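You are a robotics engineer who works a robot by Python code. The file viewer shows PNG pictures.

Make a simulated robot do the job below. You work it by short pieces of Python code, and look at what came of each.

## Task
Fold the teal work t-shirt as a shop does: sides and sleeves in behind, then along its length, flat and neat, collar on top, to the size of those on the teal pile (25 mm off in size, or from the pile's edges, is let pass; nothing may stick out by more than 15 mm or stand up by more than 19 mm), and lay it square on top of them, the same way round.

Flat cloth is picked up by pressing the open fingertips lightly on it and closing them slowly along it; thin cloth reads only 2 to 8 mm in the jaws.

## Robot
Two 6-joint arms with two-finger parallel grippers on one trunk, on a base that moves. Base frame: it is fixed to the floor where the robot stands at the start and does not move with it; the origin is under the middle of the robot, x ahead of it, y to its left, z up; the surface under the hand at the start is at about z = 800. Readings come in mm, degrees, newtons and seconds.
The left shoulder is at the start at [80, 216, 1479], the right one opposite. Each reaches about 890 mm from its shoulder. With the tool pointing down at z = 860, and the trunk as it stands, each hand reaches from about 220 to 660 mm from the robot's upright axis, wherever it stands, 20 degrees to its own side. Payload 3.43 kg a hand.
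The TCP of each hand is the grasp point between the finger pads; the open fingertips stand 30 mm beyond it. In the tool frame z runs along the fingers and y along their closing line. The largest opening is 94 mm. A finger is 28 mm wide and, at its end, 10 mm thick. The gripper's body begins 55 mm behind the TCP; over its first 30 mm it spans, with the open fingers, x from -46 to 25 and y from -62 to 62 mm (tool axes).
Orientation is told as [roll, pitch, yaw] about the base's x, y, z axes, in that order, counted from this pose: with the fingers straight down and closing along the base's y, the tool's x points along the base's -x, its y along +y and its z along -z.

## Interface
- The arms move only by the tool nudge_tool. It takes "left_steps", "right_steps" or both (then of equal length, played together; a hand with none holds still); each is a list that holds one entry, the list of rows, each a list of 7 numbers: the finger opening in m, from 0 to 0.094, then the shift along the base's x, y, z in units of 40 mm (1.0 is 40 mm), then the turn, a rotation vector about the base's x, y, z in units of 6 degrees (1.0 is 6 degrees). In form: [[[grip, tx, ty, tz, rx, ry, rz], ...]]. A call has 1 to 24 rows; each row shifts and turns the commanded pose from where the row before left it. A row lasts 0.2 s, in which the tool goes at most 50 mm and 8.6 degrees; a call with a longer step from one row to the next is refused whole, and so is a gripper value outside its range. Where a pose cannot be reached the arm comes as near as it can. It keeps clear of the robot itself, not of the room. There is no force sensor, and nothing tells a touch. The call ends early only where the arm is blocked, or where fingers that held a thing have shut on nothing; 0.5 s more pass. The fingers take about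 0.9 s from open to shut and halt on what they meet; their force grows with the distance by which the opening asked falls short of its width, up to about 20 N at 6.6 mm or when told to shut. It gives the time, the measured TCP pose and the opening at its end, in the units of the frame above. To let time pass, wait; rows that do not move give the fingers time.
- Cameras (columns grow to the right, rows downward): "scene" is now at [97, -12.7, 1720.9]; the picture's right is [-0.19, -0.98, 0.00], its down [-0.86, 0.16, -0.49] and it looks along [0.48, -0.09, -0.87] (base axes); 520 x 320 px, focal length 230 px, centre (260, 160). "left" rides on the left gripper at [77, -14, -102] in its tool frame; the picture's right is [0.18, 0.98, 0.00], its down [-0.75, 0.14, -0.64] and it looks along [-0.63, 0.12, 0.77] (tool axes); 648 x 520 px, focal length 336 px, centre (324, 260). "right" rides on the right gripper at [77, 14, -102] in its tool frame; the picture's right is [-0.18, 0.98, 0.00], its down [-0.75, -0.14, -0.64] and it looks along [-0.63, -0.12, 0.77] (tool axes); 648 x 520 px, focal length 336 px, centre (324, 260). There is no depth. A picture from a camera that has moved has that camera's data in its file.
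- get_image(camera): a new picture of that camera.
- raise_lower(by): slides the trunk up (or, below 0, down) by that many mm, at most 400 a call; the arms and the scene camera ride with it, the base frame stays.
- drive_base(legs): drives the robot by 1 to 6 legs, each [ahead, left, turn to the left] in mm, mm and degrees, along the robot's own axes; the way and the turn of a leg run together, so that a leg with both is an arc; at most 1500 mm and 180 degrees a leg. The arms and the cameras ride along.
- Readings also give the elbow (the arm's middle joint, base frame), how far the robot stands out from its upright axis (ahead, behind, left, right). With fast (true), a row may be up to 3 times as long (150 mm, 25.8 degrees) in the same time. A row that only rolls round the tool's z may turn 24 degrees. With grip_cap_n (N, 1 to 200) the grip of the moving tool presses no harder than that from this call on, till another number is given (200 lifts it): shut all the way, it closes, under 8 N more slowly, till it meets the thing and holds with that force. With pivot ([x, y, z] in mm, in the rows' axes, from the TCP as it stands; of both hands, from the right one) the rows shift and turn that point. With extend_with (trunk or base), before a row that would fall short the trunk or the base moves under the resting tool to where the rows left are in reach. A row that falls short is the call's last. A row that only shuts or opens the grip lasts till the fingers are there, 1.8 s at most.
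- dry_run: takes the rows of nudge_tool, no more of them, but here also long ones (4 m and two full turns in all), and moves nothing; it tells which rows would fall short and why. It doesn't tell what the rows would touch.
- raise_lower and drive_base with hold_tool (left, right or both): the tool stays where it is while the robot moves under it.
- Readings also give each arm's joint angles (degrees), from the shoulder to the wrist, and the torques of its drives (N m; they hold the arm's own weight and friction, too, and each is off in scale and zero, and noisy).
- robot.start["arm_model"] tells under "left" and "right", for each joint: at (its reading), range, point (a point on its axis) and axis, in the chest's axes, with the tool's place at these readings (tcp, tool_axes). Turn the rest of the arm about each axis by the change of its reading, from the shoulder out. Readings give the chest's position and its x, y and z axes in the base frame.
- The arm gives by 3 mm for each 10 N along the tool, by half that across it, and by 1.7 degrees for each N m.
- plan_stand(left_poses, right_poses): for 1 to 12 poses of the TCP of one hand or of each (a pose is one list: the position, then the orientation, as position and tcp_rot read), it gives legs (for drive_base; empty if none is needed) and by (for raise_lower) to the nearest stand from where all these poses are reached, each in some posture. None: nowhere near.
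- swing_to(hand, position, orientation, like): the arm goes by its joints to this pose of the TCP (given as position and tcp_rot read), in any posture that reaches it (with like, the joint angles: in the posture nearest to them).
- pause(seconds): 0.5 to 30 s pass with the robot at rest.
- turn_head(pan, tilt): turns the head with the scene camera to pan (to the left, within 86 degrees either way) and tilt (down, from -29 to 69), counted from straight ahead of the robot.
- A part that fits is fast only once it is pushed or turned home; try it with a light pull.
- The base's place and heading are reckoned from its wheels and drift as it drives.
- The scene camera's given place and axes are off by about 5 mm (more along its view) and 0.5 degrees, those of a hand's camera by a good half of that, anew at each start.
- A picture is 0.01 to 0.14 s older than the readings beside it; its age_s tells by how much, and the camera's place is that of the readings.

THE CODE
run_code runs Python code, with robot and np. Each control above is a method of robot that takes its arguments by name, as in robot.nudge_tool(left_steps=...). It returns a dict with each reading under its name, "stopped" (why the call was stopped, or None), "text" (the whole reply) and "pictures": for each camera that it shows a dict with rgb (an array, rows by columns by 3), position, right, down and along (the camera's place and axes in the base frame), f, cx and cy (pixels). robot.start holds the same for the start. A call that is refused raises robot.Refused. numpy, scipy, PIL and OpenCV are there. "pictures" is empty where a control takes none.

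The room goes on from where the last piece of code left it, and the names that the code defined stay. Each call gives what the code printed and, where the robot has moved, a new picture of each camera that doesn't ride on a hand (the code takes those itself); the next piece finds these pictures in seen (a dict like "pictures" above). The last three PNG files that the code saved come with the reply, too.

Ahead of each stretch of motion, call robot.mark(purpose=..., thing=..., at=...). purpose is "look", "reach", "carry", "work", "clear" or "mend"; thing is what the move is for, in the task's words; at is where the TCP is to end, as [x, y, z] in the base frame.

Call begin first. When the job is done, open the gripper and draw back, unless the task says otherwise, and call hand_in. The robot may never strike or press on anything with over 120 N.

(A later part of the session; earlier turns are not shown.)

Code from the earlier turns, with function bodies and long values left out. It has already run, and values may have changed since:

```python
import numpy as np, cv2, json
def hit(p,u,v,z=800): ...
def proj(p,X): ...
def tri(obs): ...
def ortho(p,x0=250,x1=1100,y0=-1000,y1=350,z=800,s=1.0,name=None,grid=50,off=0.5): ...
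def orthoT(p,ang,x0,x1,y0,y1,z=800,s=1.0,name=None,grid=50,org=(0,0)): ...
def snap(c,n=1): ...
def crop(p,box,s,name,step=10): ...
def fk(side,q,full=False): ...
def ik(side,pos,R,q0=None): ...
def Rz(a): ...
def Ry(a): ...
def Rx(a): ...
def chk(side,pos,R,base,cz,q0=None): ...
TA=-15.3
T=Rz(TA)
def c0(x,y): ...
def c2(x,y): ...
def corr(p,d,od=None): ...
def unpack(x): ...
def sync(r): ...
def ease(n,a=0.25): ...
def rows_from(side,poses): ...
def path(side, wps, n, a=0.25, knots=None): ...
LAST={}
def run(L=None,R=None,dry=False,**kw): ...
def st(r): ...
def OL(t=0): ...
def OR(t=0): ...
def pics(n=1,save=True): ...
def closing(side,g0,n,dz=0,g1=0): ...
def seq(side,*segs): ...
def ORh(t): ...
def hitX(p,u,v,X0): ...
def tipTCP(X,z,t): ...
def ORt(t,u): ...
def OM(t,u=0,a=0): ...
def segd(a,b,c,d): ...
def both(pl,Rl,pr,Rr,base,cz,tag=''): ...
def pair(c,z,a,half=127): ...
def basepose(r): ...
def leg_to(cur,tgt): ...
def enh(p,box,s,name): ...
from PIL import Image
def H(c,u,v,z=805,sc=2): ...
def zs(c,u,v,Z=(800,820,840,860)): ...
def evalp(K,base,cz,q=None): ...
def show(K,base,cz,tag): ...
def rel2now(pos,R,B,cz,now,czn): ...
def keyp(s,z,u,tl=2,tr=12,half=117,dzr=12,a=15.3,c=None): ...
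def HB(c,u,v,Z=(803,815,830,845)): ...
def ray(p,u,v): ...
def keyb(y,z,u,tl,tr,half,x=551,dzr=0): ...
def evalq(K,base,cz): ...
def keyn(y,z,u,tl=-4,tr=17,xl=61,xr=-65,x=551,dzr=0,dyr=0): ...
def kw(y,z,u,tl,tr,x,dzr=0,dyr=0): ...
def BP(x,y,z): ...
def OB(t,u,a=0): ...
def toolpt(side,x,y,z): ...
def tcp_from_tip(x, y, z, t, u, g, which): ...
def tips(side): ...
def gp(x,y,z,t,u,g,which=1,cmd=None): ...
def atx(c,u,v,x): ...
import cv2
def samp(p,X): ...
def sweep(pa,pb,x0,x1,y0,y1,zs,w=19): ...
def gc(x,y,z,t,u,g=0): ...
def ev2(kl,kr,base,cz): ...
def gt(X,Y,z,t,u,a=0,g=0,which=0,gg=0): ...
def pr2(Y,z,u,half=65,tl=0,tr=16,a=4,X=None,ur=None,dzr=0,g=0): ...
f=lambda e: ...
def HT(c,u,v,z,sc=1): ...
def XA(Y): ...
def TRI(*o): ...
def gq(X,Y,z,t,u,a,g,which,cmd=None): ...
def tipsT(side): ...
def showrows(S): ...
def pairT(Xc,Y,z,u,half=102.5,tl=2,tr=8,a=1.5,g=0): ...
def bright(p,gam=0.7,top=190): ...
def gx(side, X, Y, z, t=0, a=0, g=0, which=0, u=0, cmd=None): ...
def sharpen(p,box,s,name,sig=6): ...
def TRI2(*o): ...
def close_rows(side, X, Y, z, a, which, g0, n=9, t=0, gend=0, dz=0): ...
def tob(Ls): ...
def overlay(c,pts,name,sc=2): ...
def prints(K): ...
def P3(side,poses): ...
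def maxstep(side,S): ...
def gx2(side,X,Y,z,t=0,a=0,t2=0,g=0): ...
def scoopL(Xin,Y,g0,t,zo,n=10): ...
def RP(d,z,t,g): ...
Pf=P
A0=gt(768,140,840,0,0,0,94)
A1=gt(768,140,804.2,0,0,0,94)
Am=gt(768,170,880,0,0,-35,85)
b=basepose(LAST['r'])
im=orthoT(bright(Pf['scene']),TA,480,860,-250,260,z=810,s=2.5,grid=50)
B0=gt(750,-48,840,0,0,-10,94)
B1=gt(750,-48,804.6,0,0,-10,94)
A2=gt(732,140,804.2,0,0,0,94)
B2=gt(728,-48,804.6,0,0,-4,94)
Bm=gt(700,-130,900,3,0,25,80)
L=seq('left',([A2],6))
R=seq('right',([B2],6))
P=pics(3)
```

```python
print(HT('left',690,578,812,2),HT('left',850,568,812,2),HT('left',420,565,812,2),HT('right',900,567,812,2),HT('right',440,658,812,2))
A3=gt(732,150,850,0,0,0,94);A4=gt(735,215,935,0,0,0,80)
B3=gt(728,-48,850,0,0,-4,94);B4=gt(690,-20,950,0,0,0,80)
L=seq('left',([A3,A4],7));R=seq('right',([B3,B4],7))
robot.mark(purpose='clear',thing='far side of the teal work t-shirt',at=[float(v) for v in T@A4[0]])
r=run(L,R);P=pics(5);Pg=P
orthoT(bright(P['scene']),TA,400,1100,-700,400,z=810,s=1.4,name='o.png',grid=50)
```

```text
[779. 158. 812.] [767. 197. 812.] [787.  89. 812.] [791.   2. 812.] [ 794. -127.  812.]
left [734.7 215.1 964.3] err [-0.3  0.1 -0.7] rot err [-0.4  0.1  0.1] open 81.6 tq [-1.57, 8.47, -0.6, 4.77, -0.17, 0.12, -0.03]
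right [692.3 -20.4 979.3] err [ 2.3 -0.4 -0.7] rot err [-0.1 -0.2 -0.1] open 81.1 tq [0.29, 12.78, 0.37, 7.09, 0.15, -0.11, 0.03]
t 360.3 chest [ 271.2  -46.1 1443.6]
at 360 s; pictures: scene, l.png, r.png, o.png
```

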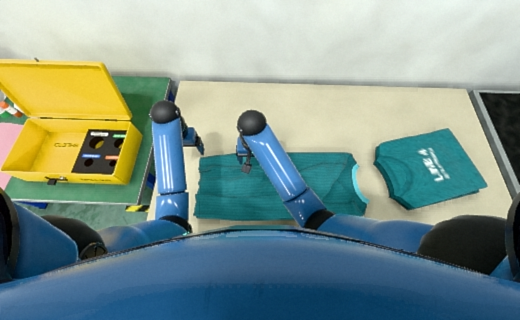

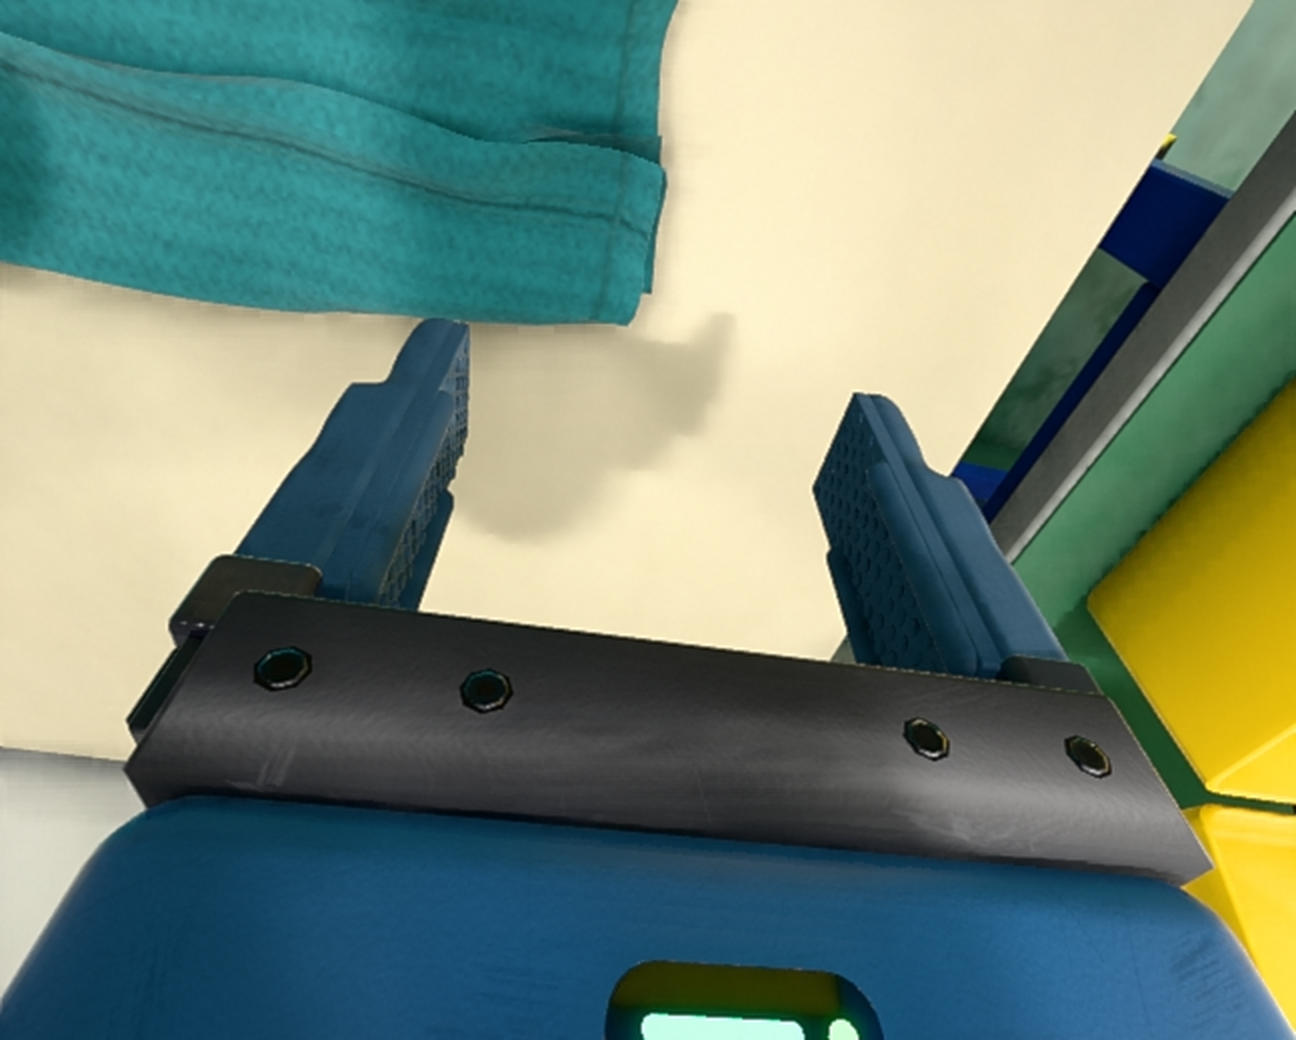

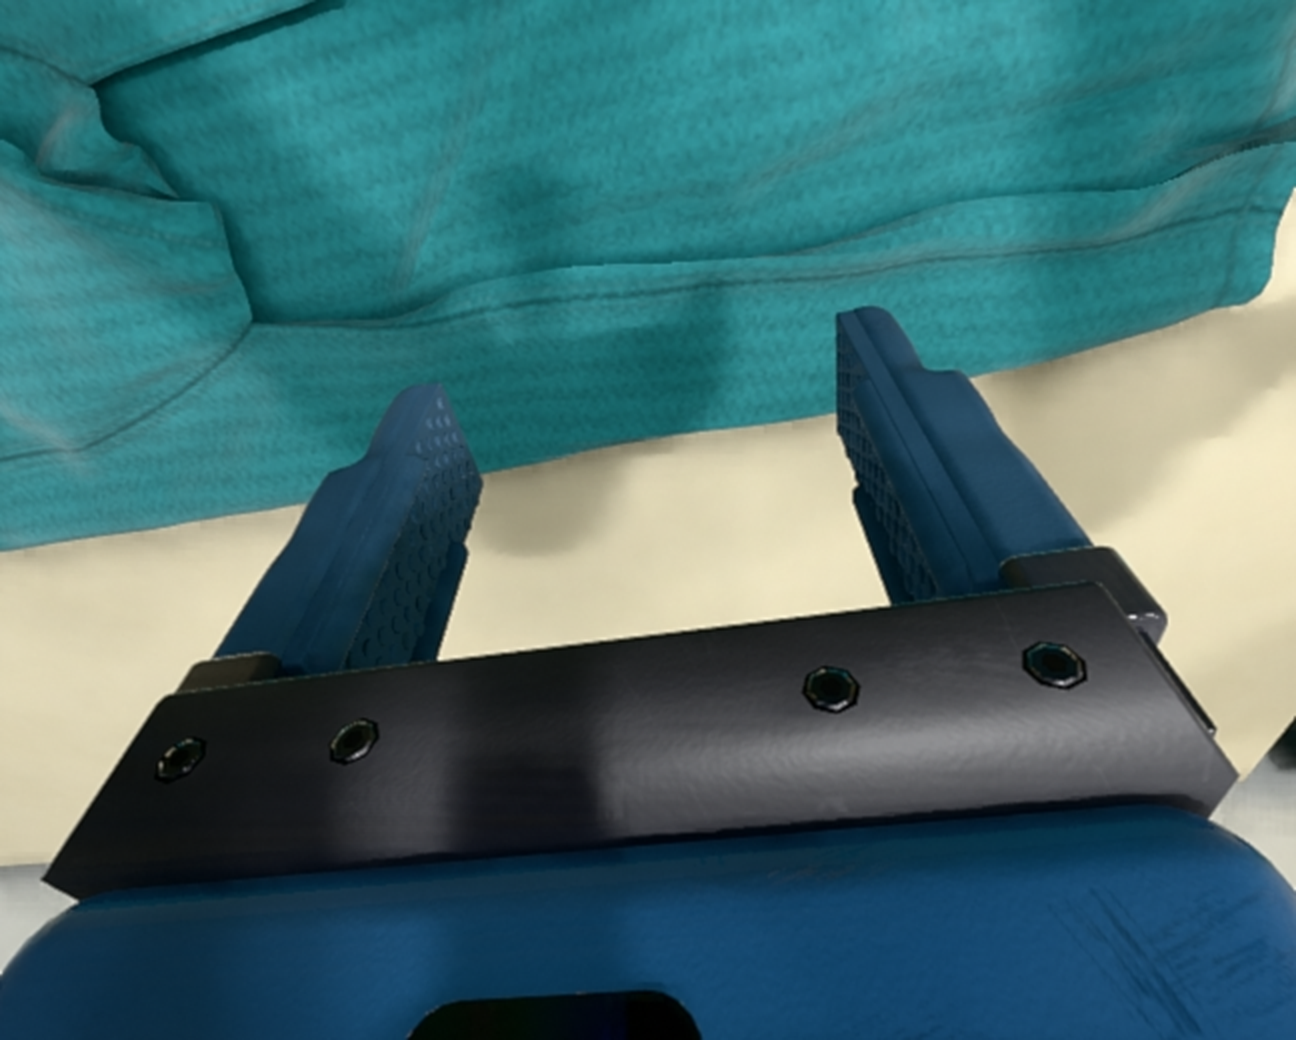

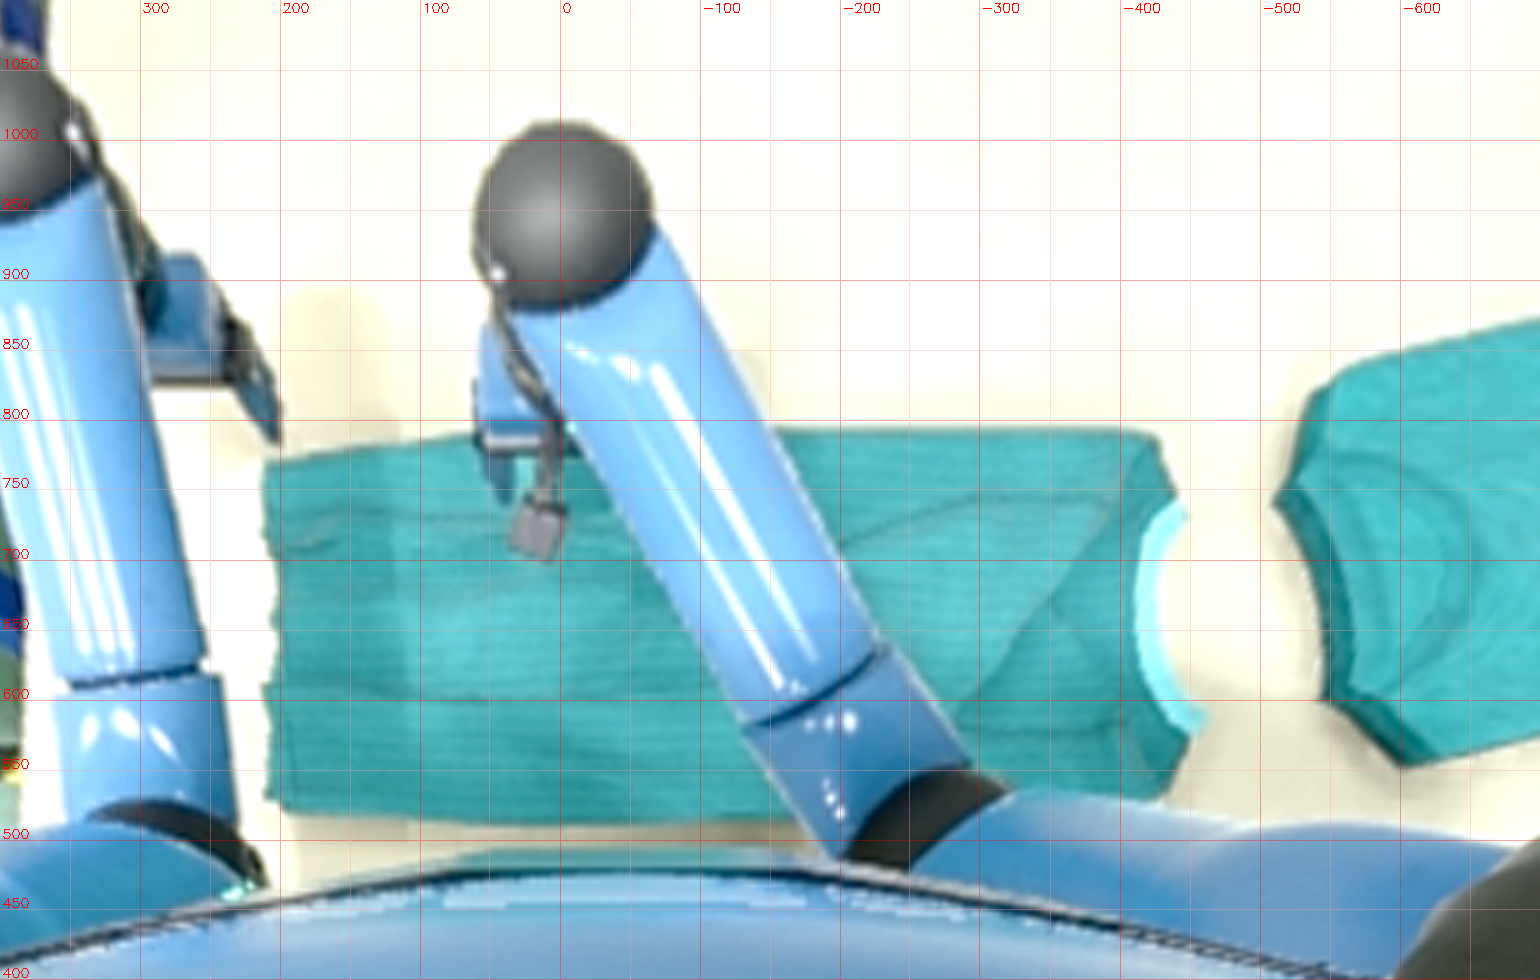

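```python
def hp(Y,z,u,tl=0,tr=8,Xl=738,Xr=566,g=0,a=0):
    return gt(Xl,Y,z,tl,u,a,g),gt(Xr,Y,z,tr,u,a,g)
cases={'grip':(802,-5,0,0),'h165':(970,-10,0,10),'h250':(1055,-20,5,12),'end':(822,35,0,8),'mid':(890,15,0,8)}
for hd in (-40,-55):
  for cz in (1440,1500):
    print('heading',hd,'cz',cz)
    for nm,(z,u,tl,tr) in cases.items():
        out=[]
        for rel in (-50,-120,-190,-260,-330,-400,-470):
            e=ev2(*hp(rel,z,u,tl,tr),(285,0,hd),cz);out.append(f'{rel}:{round(e[0])}/{round(e[1])}/g{round(e[2])}')
        print('  ',nm,' '.join(out))
```

```text
heading -40 cz 1440
   grip -50:0/0/g87 -120:0/0/g112 -190:0/0/g130 -260:0/0/g141 -330:0/0/g150 -400:2/0/g160 -470:43/0/g157
   h165 -50:0/0/g99 -120:0/0/g132 -190:0/0/g153 -260:0/0/g168 -330:0/0/g179 -400:0/0/g187 -470:0/0/g193
   h250 -50:16/43/g106 -120:9/36/g140 -190:1/26/g159 -260:0/15/g168 -330:0/5/g172 -400:0/0/g176 -470:0/0/g181
   end -50:0/0/g151 -120:0/0/g166 -190:0/0/g180 -260:18/0/g188 -330:55/0/g184 -400:93/0/g192 -470:134/0/g212
   mid -50:0/0/g125 -120:0/0/g145 -190:0/0/g161 -260:0/0/g172 -330:0/0/g182 -400:16/0/g189 -470:58/0/g184
heading -40 cz 1500
   grip -50:0/0/g97 -120:0/0/g119 -190:0/0/g134 -260:0/0/g146 -330:0/0/g156 -400:32/0/g157 -470:73/0/g155
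   h165 -50:0/0/g96 -120:0/0/g131 -190:0/0/g154 -260:0/0/g169 -330:0/0/g180 -400:0/0/g188 -470:0/0/g195
   h250 -50:0/13/g90 -120:0/6/g124 -190:0/0/g145 -260:0/0/g160 -330:0/0/g170 -400:0/0/g177 -470:0/0/g182
   end -50:0/0/g165 -120:0/0/g178 -190:13/0/g190 -260:45/0/g184 -330:80/0/g188 -400:117/0/g203 -470:157/13/g223
   mid -50:0/0/g133 -120:0/0/g153 -190:0/0/g167 -260:0/0/g178 -330:0/0/g189 -400:38/0/g184 -470:79/0/g186
heading -55 cz 1440
   grip -50:0/0/g66 -120:0/0/g99 -190:0/0/g122 -260:0/0/g137 -330:0/0/g147 -400:0/0/g154 -470:4/0/g162
   h165 -50:2/0/g69 -120:0/0/g114 -190:0/0/g144 -260:0/0/g163 -330:0/0/g176 -400:0/0/g185 -470:0/0/g191
   h250 -50:21/29/g52 -120:12/23/g112 -190:6/15/g142 -260:0/6/g158 -330:0/0/g167 -400:0/0/g175 -470:0/0/g180
   end -50:0/0/g143 -120:0/0/g159 -190:0/0/g172 -260:0/0/g184 -330:20/0/g189 -400:57/0/g186 -470:96/16/g197
   mid -50:0/0/g110 -120:0/0/g137 -190:0/0/g155 -260:0/0/g168 -330:0/0/g178 -400:0/0/g186 -470:19/0/g189
heading -55 cz 1500
   grip -50:0/0/g81 -120:0/0/g107 -190:0/0/g127 -260:0/0/g141 -330:0/0/g150 -400:0/0/g159 -470:34/0/g159
   h165 -50:0/0/g64 -120:0/0/g111 -190:0/0/g143 -260:0/0/g164 -330:0/0/g177 -400:0/0/g186 -470:0/0/g193
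   h250 -50:0/0/g51 -120:0/0/g100 -190:0/0/g134 -260:0/0/g154 -330:0/0/g167 -400:0/0/g175 -470:0/0/g181
   end -50:0/0/g156 -120:0/0/g171 -190:0/0/g183 -260:14/0/g190 -330:47/0/g186 -400:83/17/g193 -470:121/43/g205
   mid -50:0/0/g119 -120:0/0/g144 -190:0/0/g161 -260:0/0/g173 -330:0/0/g182 -400:1/0/g193 -470:40/0/g185
at 360 s; pictures: none, as the robot has not moved
```

```python
cur=basepose(LAST['r']);leg=leg_to(cur,(280,395,-45));print(leg)
robot.mark(purpose='reach',thing='hem of the teal work t-shirt',at=[float(v) for v in T@np.array([738,200,832.])])
r=robot.drive_base(legs=[leg]);LAST['r']=r;sync(r);st(r);print(basepose(r))
H=hp(205,880,-3,0,6,g=56)
L=seq('left',([H[0]],12));R=seq('right',([H[1]],12));print(maxstep('left',L),maxstep('right',R))
r=run(L,R,dry=True)
if 'every row' in r['text']:
    r=run(L,R);P=pics(4)
    orthoT(bright(P['scene']),TA,400,1100,-700,400,z=810,s=1.4,name='o.png',grid=50)
```

```text
[-162.70533398705103, 423.07639163794147, -45.6]
left [790.3 240.5 964.1] err [0. 0. 0.] rot err [0. 0. 0.] open 81.6 tq [-1.31, 8.56, -1.05, 4.4, -0.19, -0.13, 0.01]
right [589.8 109.8 979.9] err [0. 0. 0.] rot err [0. 0. 0.] open 81.1 tq [0.36, 12.36, 0.55, 7.54, 0.14, 0.01, 0.01]
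t 364.0 chest [ 281.6  398.1 1443.7]
[278.8 396.4 -46.3]
(np.float64(9.169396238807868), np.float64(5.176148077512517)) (np.float64(13.607501260842872), np.float64(5.26581949077465))
every row is in reach
left [738.  207.8 909.6] err [ 0.   1.2 -0.4] rot err [-0.2 -0.1  0.2] open 57.6 tq [-0.45, 7.53, -0.97, 4.44, 0.03, -0.1, -0.06]
right [563.3 207.6 910. ] err [0.4 1.  0.2] rot err [-0.1  0.2  0.1] open 56.2 tq [0.49, 8.98, 0.39, 7.97, 0.06, 0.01, 0.05]
t 366.8 chest [ 282.   399.5 1443.7]
at 367 s; pictures: scene, l.png, r.png, o.png
```

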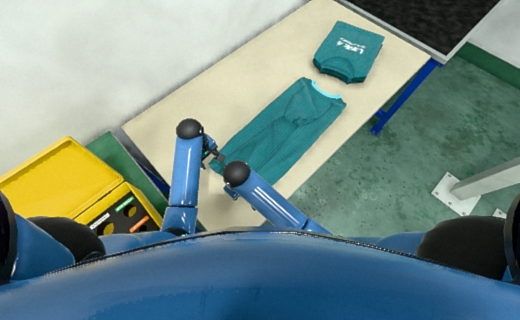

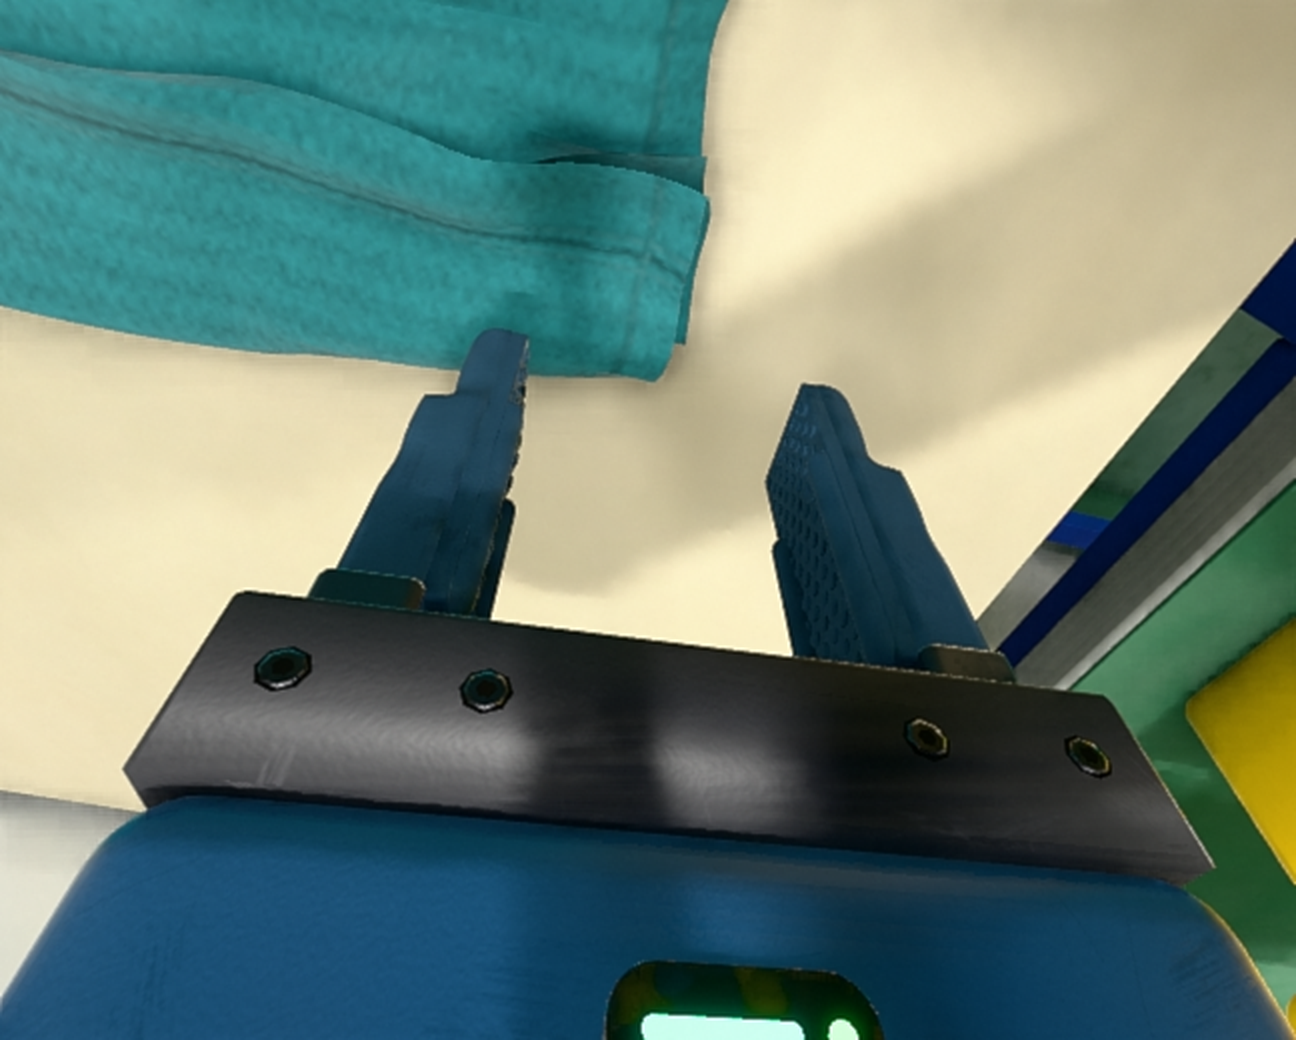

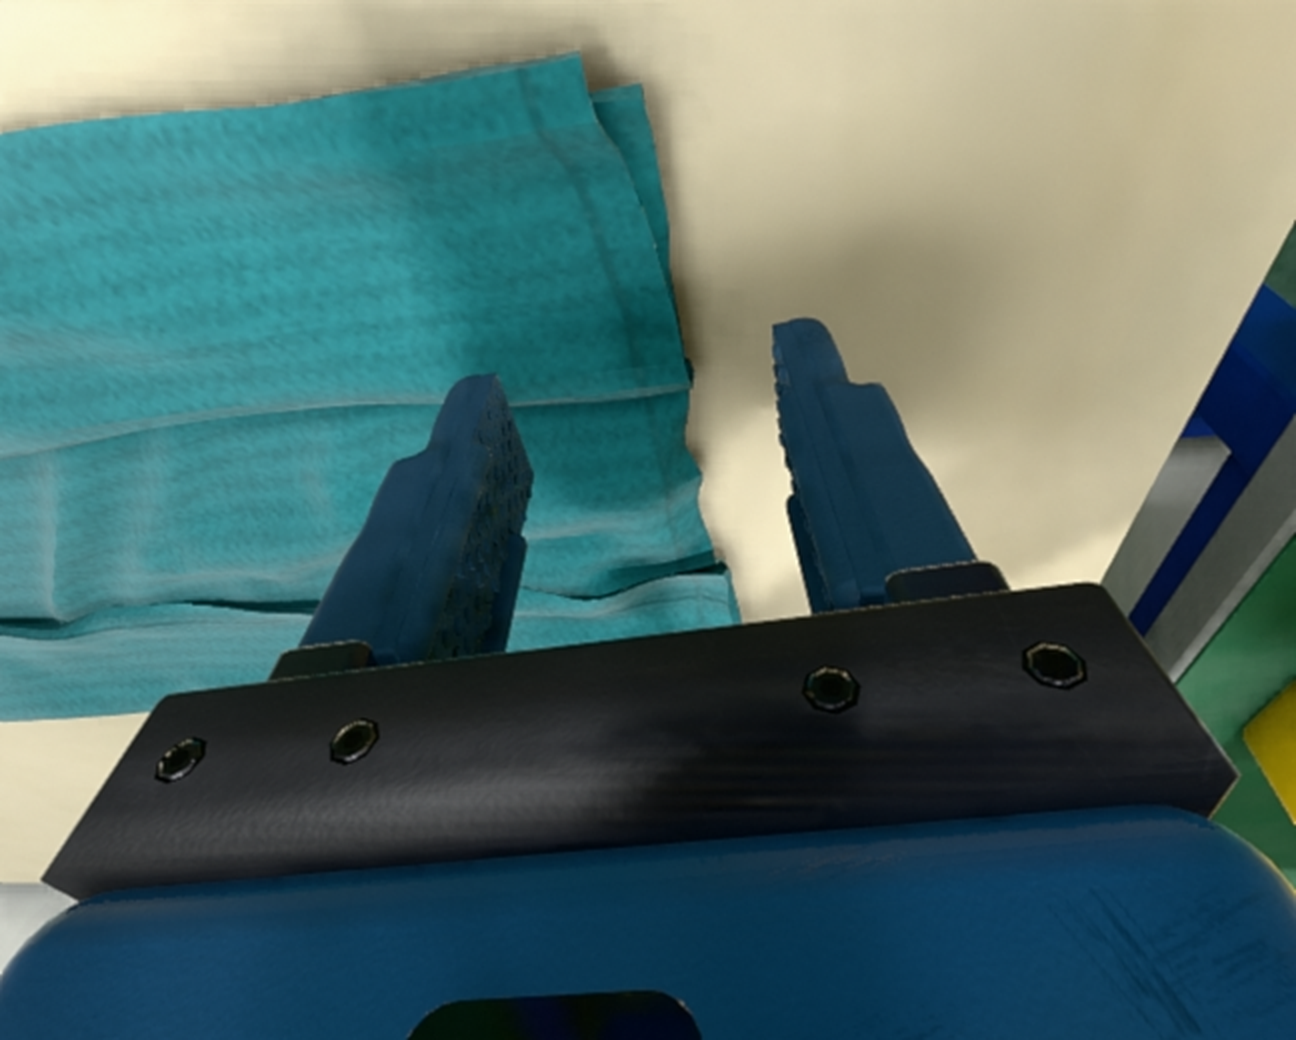

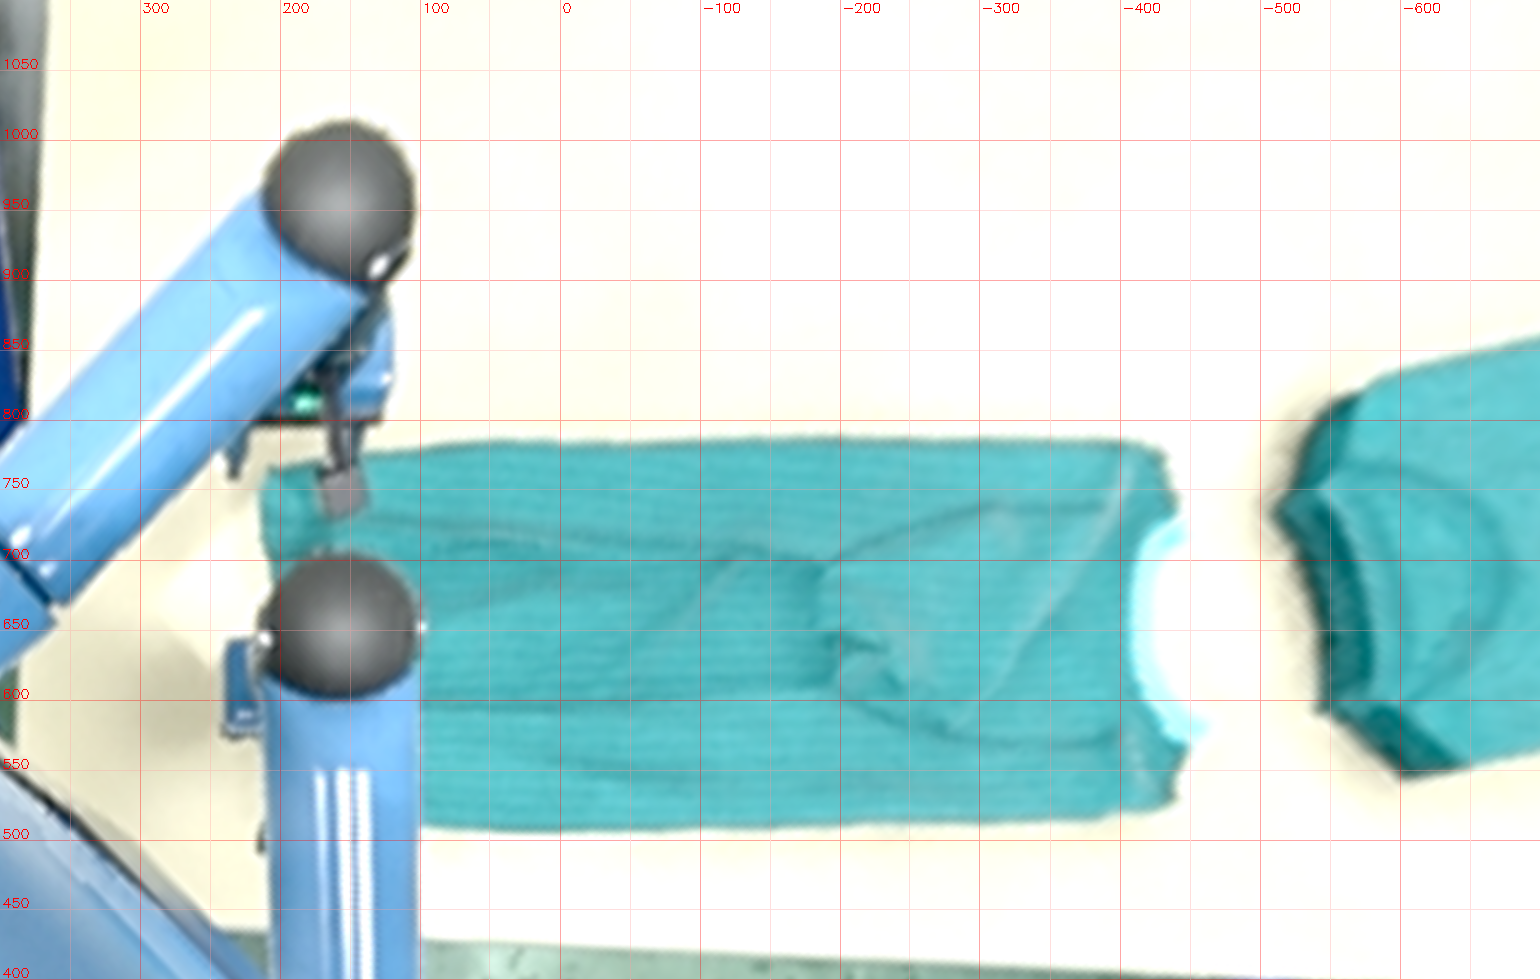

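```python
Ph=P
print('far hem',[HT('left',u,v,808,2) for u,v in((708,202),(685,343),(655,380),(706,158),(720,20))])
print('near hem',[HT('right',u,v,808,2) for u,v in((641,85),(580,52),(668,270),(690,385),(700,480))])
def scoopY(X,Yin,g0,u,t,zo,n=10,a=0):
    # +Y fingertip slides on the table to the -Y one, which stays at Yin
    out=[gq(X,Yin+g*np.cos(np.radians(u)),zo,t,u,a,g,1) for g in np.linspace(g0,4,n)]
    out.append((out[-1][0],out[-1][1],0));return out
sl=scoopY(733,176,50,-5,0,801.0);sr=scoopY(558,176,50,-5,0,801.0)
overlay('left',prints(sl[0]),'l.png');overlay('right',prints(sr[0]),'r.png')
b=basepose(LAST['r']);print([f(ev2(x,y,b,1444)) for x,y in((sl[0],sr[0]),(sl[-1],sr[-1]))])
showrows(tob(sl[::3]))
```

```text
far hem [array([712., 212., 808.]), array([755., 216., 808.]), array([770., 209., 808.]), array([701., 209., 808.]), array([672., 205., 808.])]
near hem [array([523., 209., 808.]), array([514., 196., 808.]), array([572., 208., 808.]), array([613., 209., 808.]), array([658., 206., 808.])]
['0/0/gap 130 j6 -84 -88 elb 87 83', '0/0/gap 135 j6 -83 -87 elb 83 83']
[733. 226. 801.] [733. 176. 805.] low 800.1 g 50
[733. 211. 801.] [733. 176. 804.] low 800.1 g 35
[733. 195. 801.] [733. 176. 803.] low 800.1 g 19
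[733. 180. 801.] [733. 176. 801.] low 800.1 g 4
at 367 s; pictures: l.png, r.png
```

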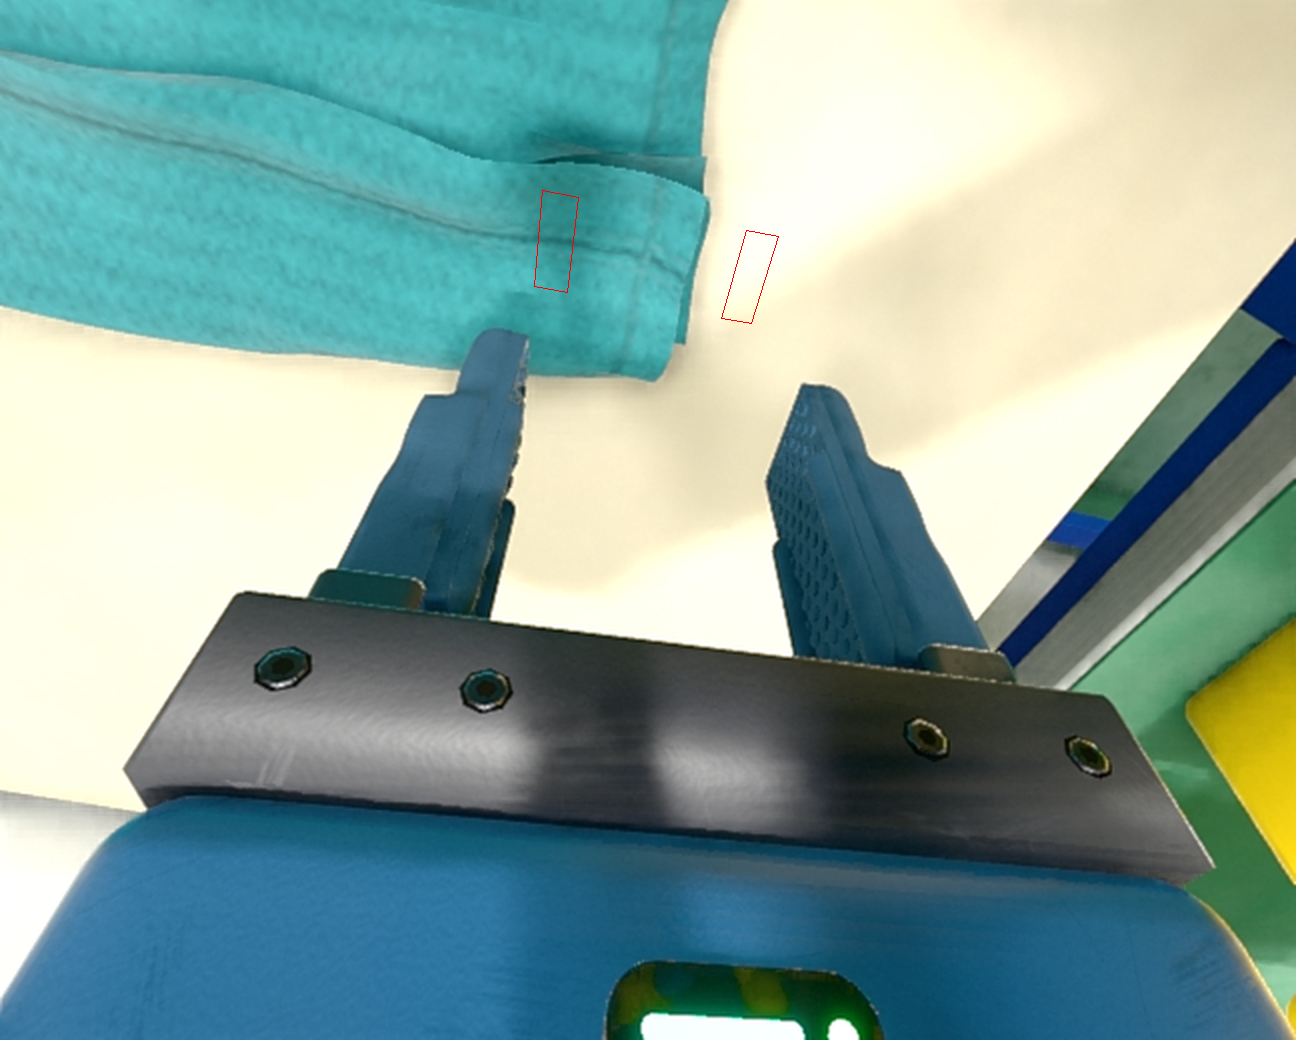

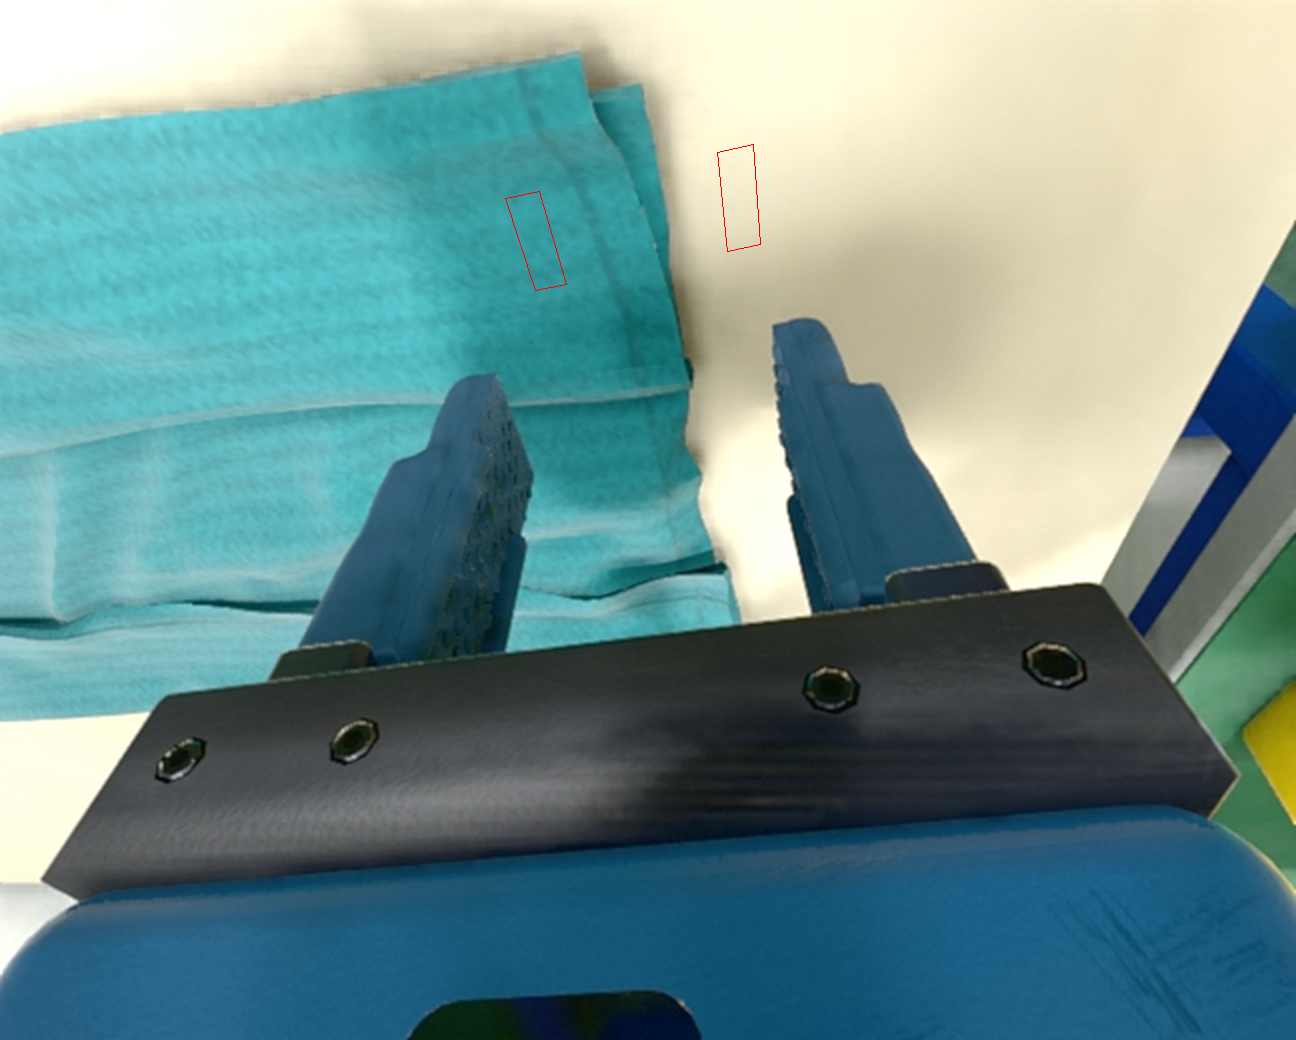

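```python
def scoopY(X,Yin,g0,u,t,n=10,a=0,z0=800.4,z1=802.6):
    out=[gq(X,Yin+g*np.cos(np.radians(u)),np.interp(g,[4,20],[z1,z0]),t,u,a,g,1) for g in np.linspace(g0,4,n)]
    out.append((out[-1][0],out[-1][1],0));return out
sl=scoopY(735,178,48,-5,0,11);sr=scoopY(560,172,48,-5,0,11)
up=lambda K,d:(K[0]+np.array([0,0,d]),K[1],K[2])
L=seq('left',([up(sl[0],25),sl[0]],9))+tob(sl[1:]);R=seq('right',([up(sr[0],25),sr[0]],9))+tob(sr[1:])
L+=[L[-1]]*2;R+=[R[-1]]*2
r=run(L,R,dry=True)
if 'every row' in r['text']:
    r=run(L,R);P=pics(3)
```

```text
every row is in reach
left [735.2 184.7 834. ] err [0.2 2.  1.3] rot err [0.1 0.3 0.3] open 6.4 tq [-1.45, 8.17, -0.68, 3.74, 0.33, 0.52, 0.0]
right [560.  178.8 834.4] err [-0.   2.2  1.7] rot err [-0.1 -0.2 -0. ] open 3.8 tq [0.99, 8.5, 0.31, 6.54, -0.23, -0.16, 0.01]
t 376.3 chest [ 281.6  400.3 1443.7]
at 376 s; pictures: scene, l.png, r.png
```

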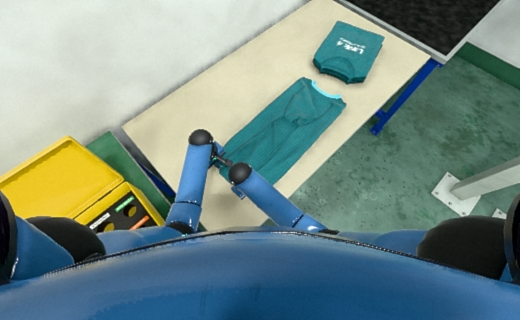

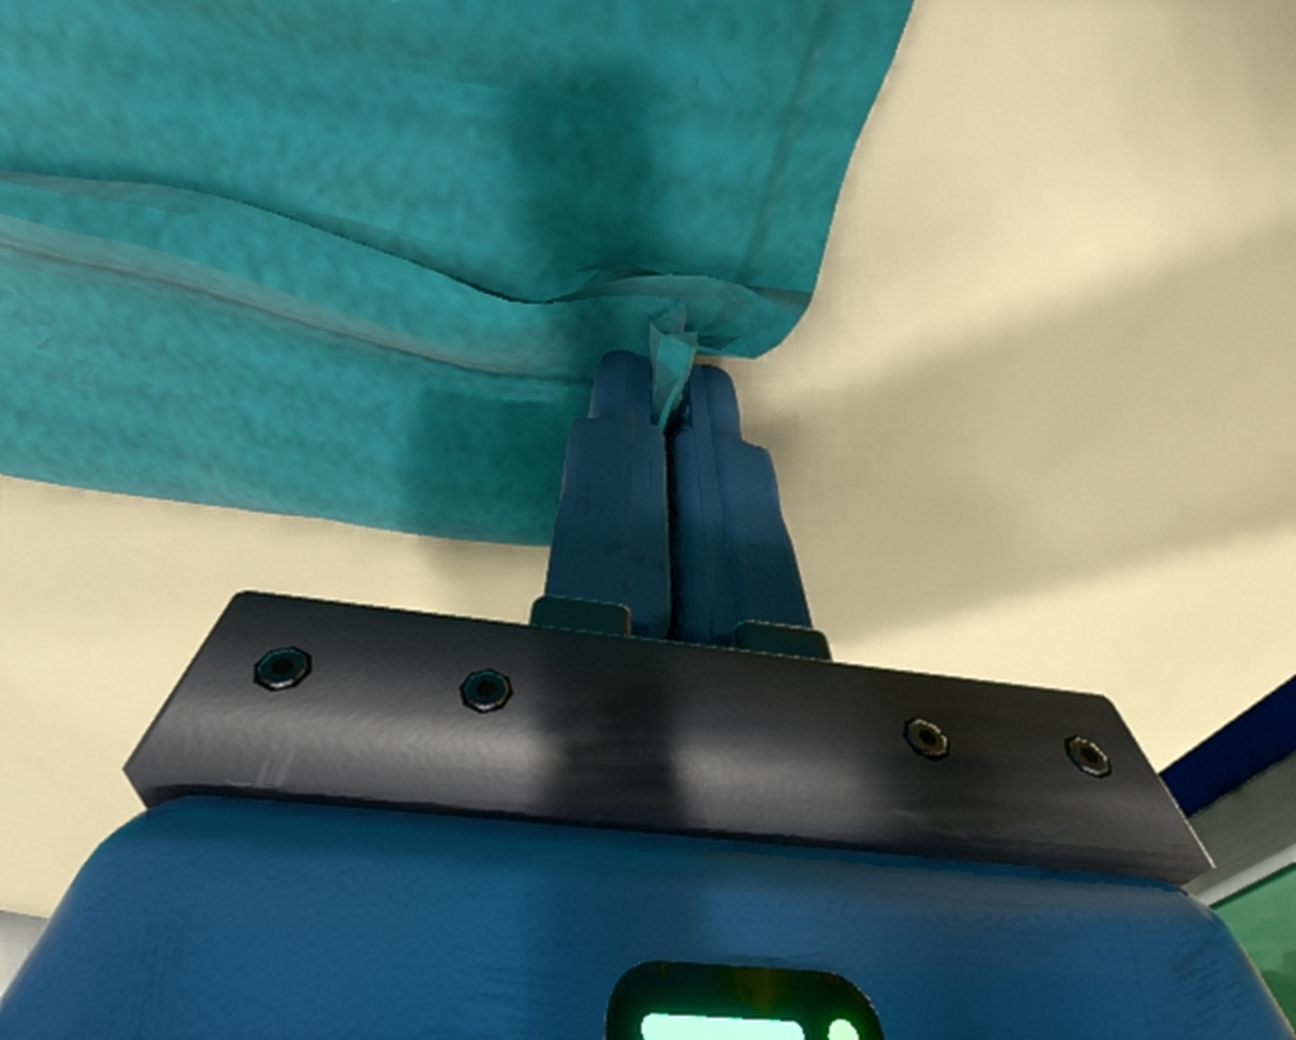

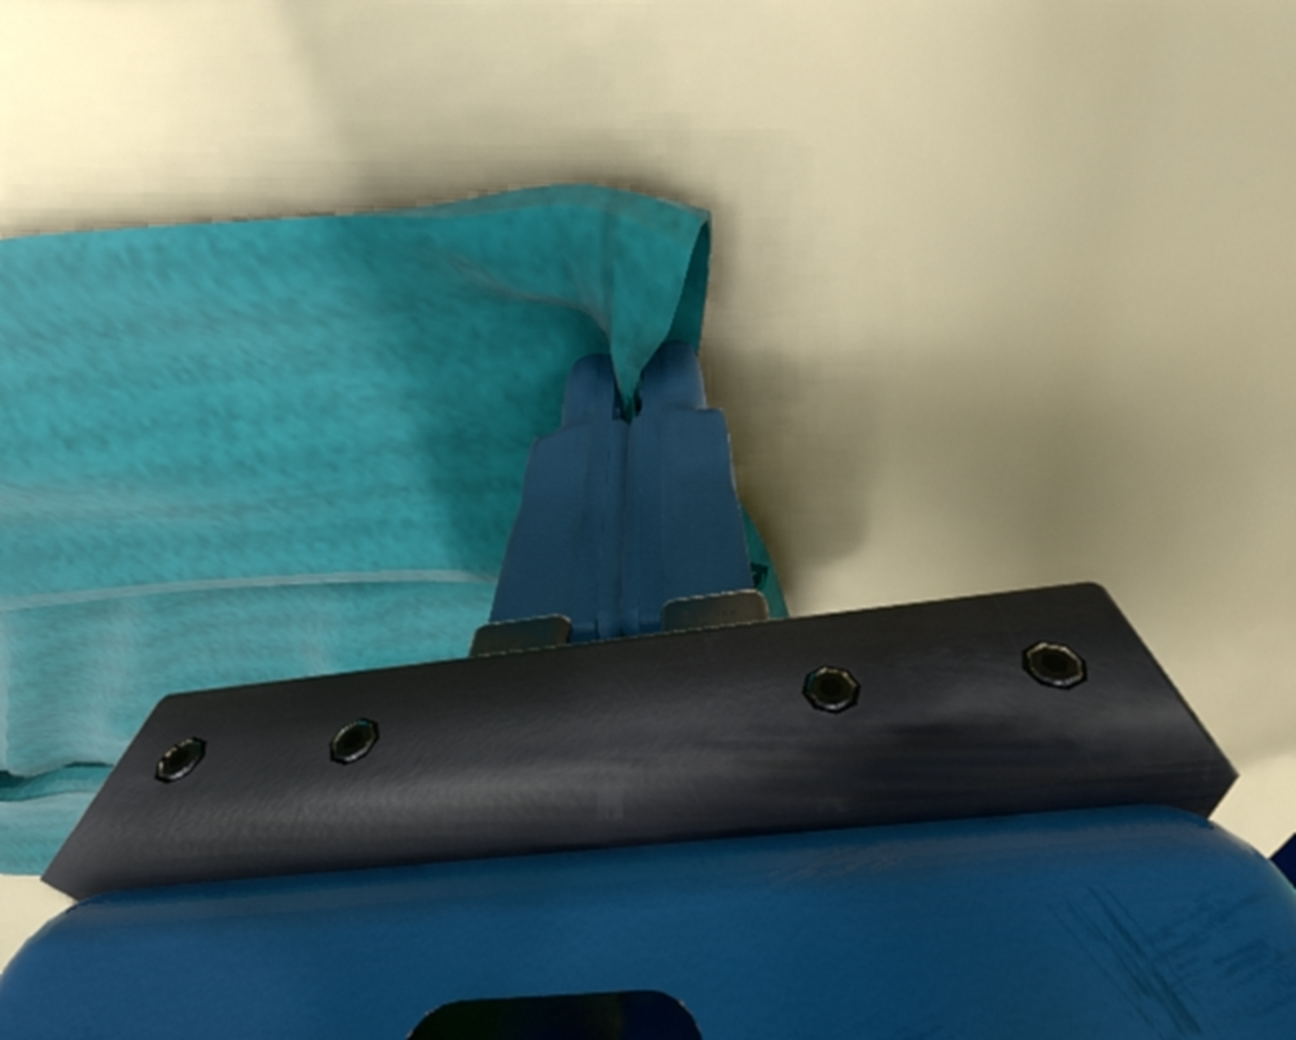

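```python
def hq(Y,z,u,tl=0,tr=6,dX=0,g=0,sp=0):
    return gt(735+dX+sp/2,Y+3,z,tl,u,0,g),gt(560+dX-sp/2,Y-3,z,tr,u,0,g)
W=[hq(172,818,-5,0,2),hq(145,852,-5,0,5)]
L=seq('left',([w[0] for w in W],6));R=seq('right',([w[1] for w in W],6))
robot.mark(purpose='work',thing='fold the teal work t-shirt along its length',at=[float(v) for v in T@np.array([738,-385,846.])])
r=run(L,R);P=pics(3)
enh(P['scene'],(180,100,330,230),9,'s.png')
```

```text
left [735.3 152.  882.2] err [0.3 1.4 0.3] rot err [-0.   0.3  0.3] open 5.2 tq [-0.96, 9.02, -0.97, 4.8, 0.02, 0.21, -0.06]
right [557.2 145.7 881.9] err [-0.2  1.1  0.1] rot err [-0.1 -0.1  0.1] open 3.8 tq [0.38, 9.46, 0.4, 7.51, -0.14, 0.12, 0.04]
t 377.9 chest [ 281.8  399.4 1443.7]
at 378 s; pictures: scene, l.png, r.png, s.png
```

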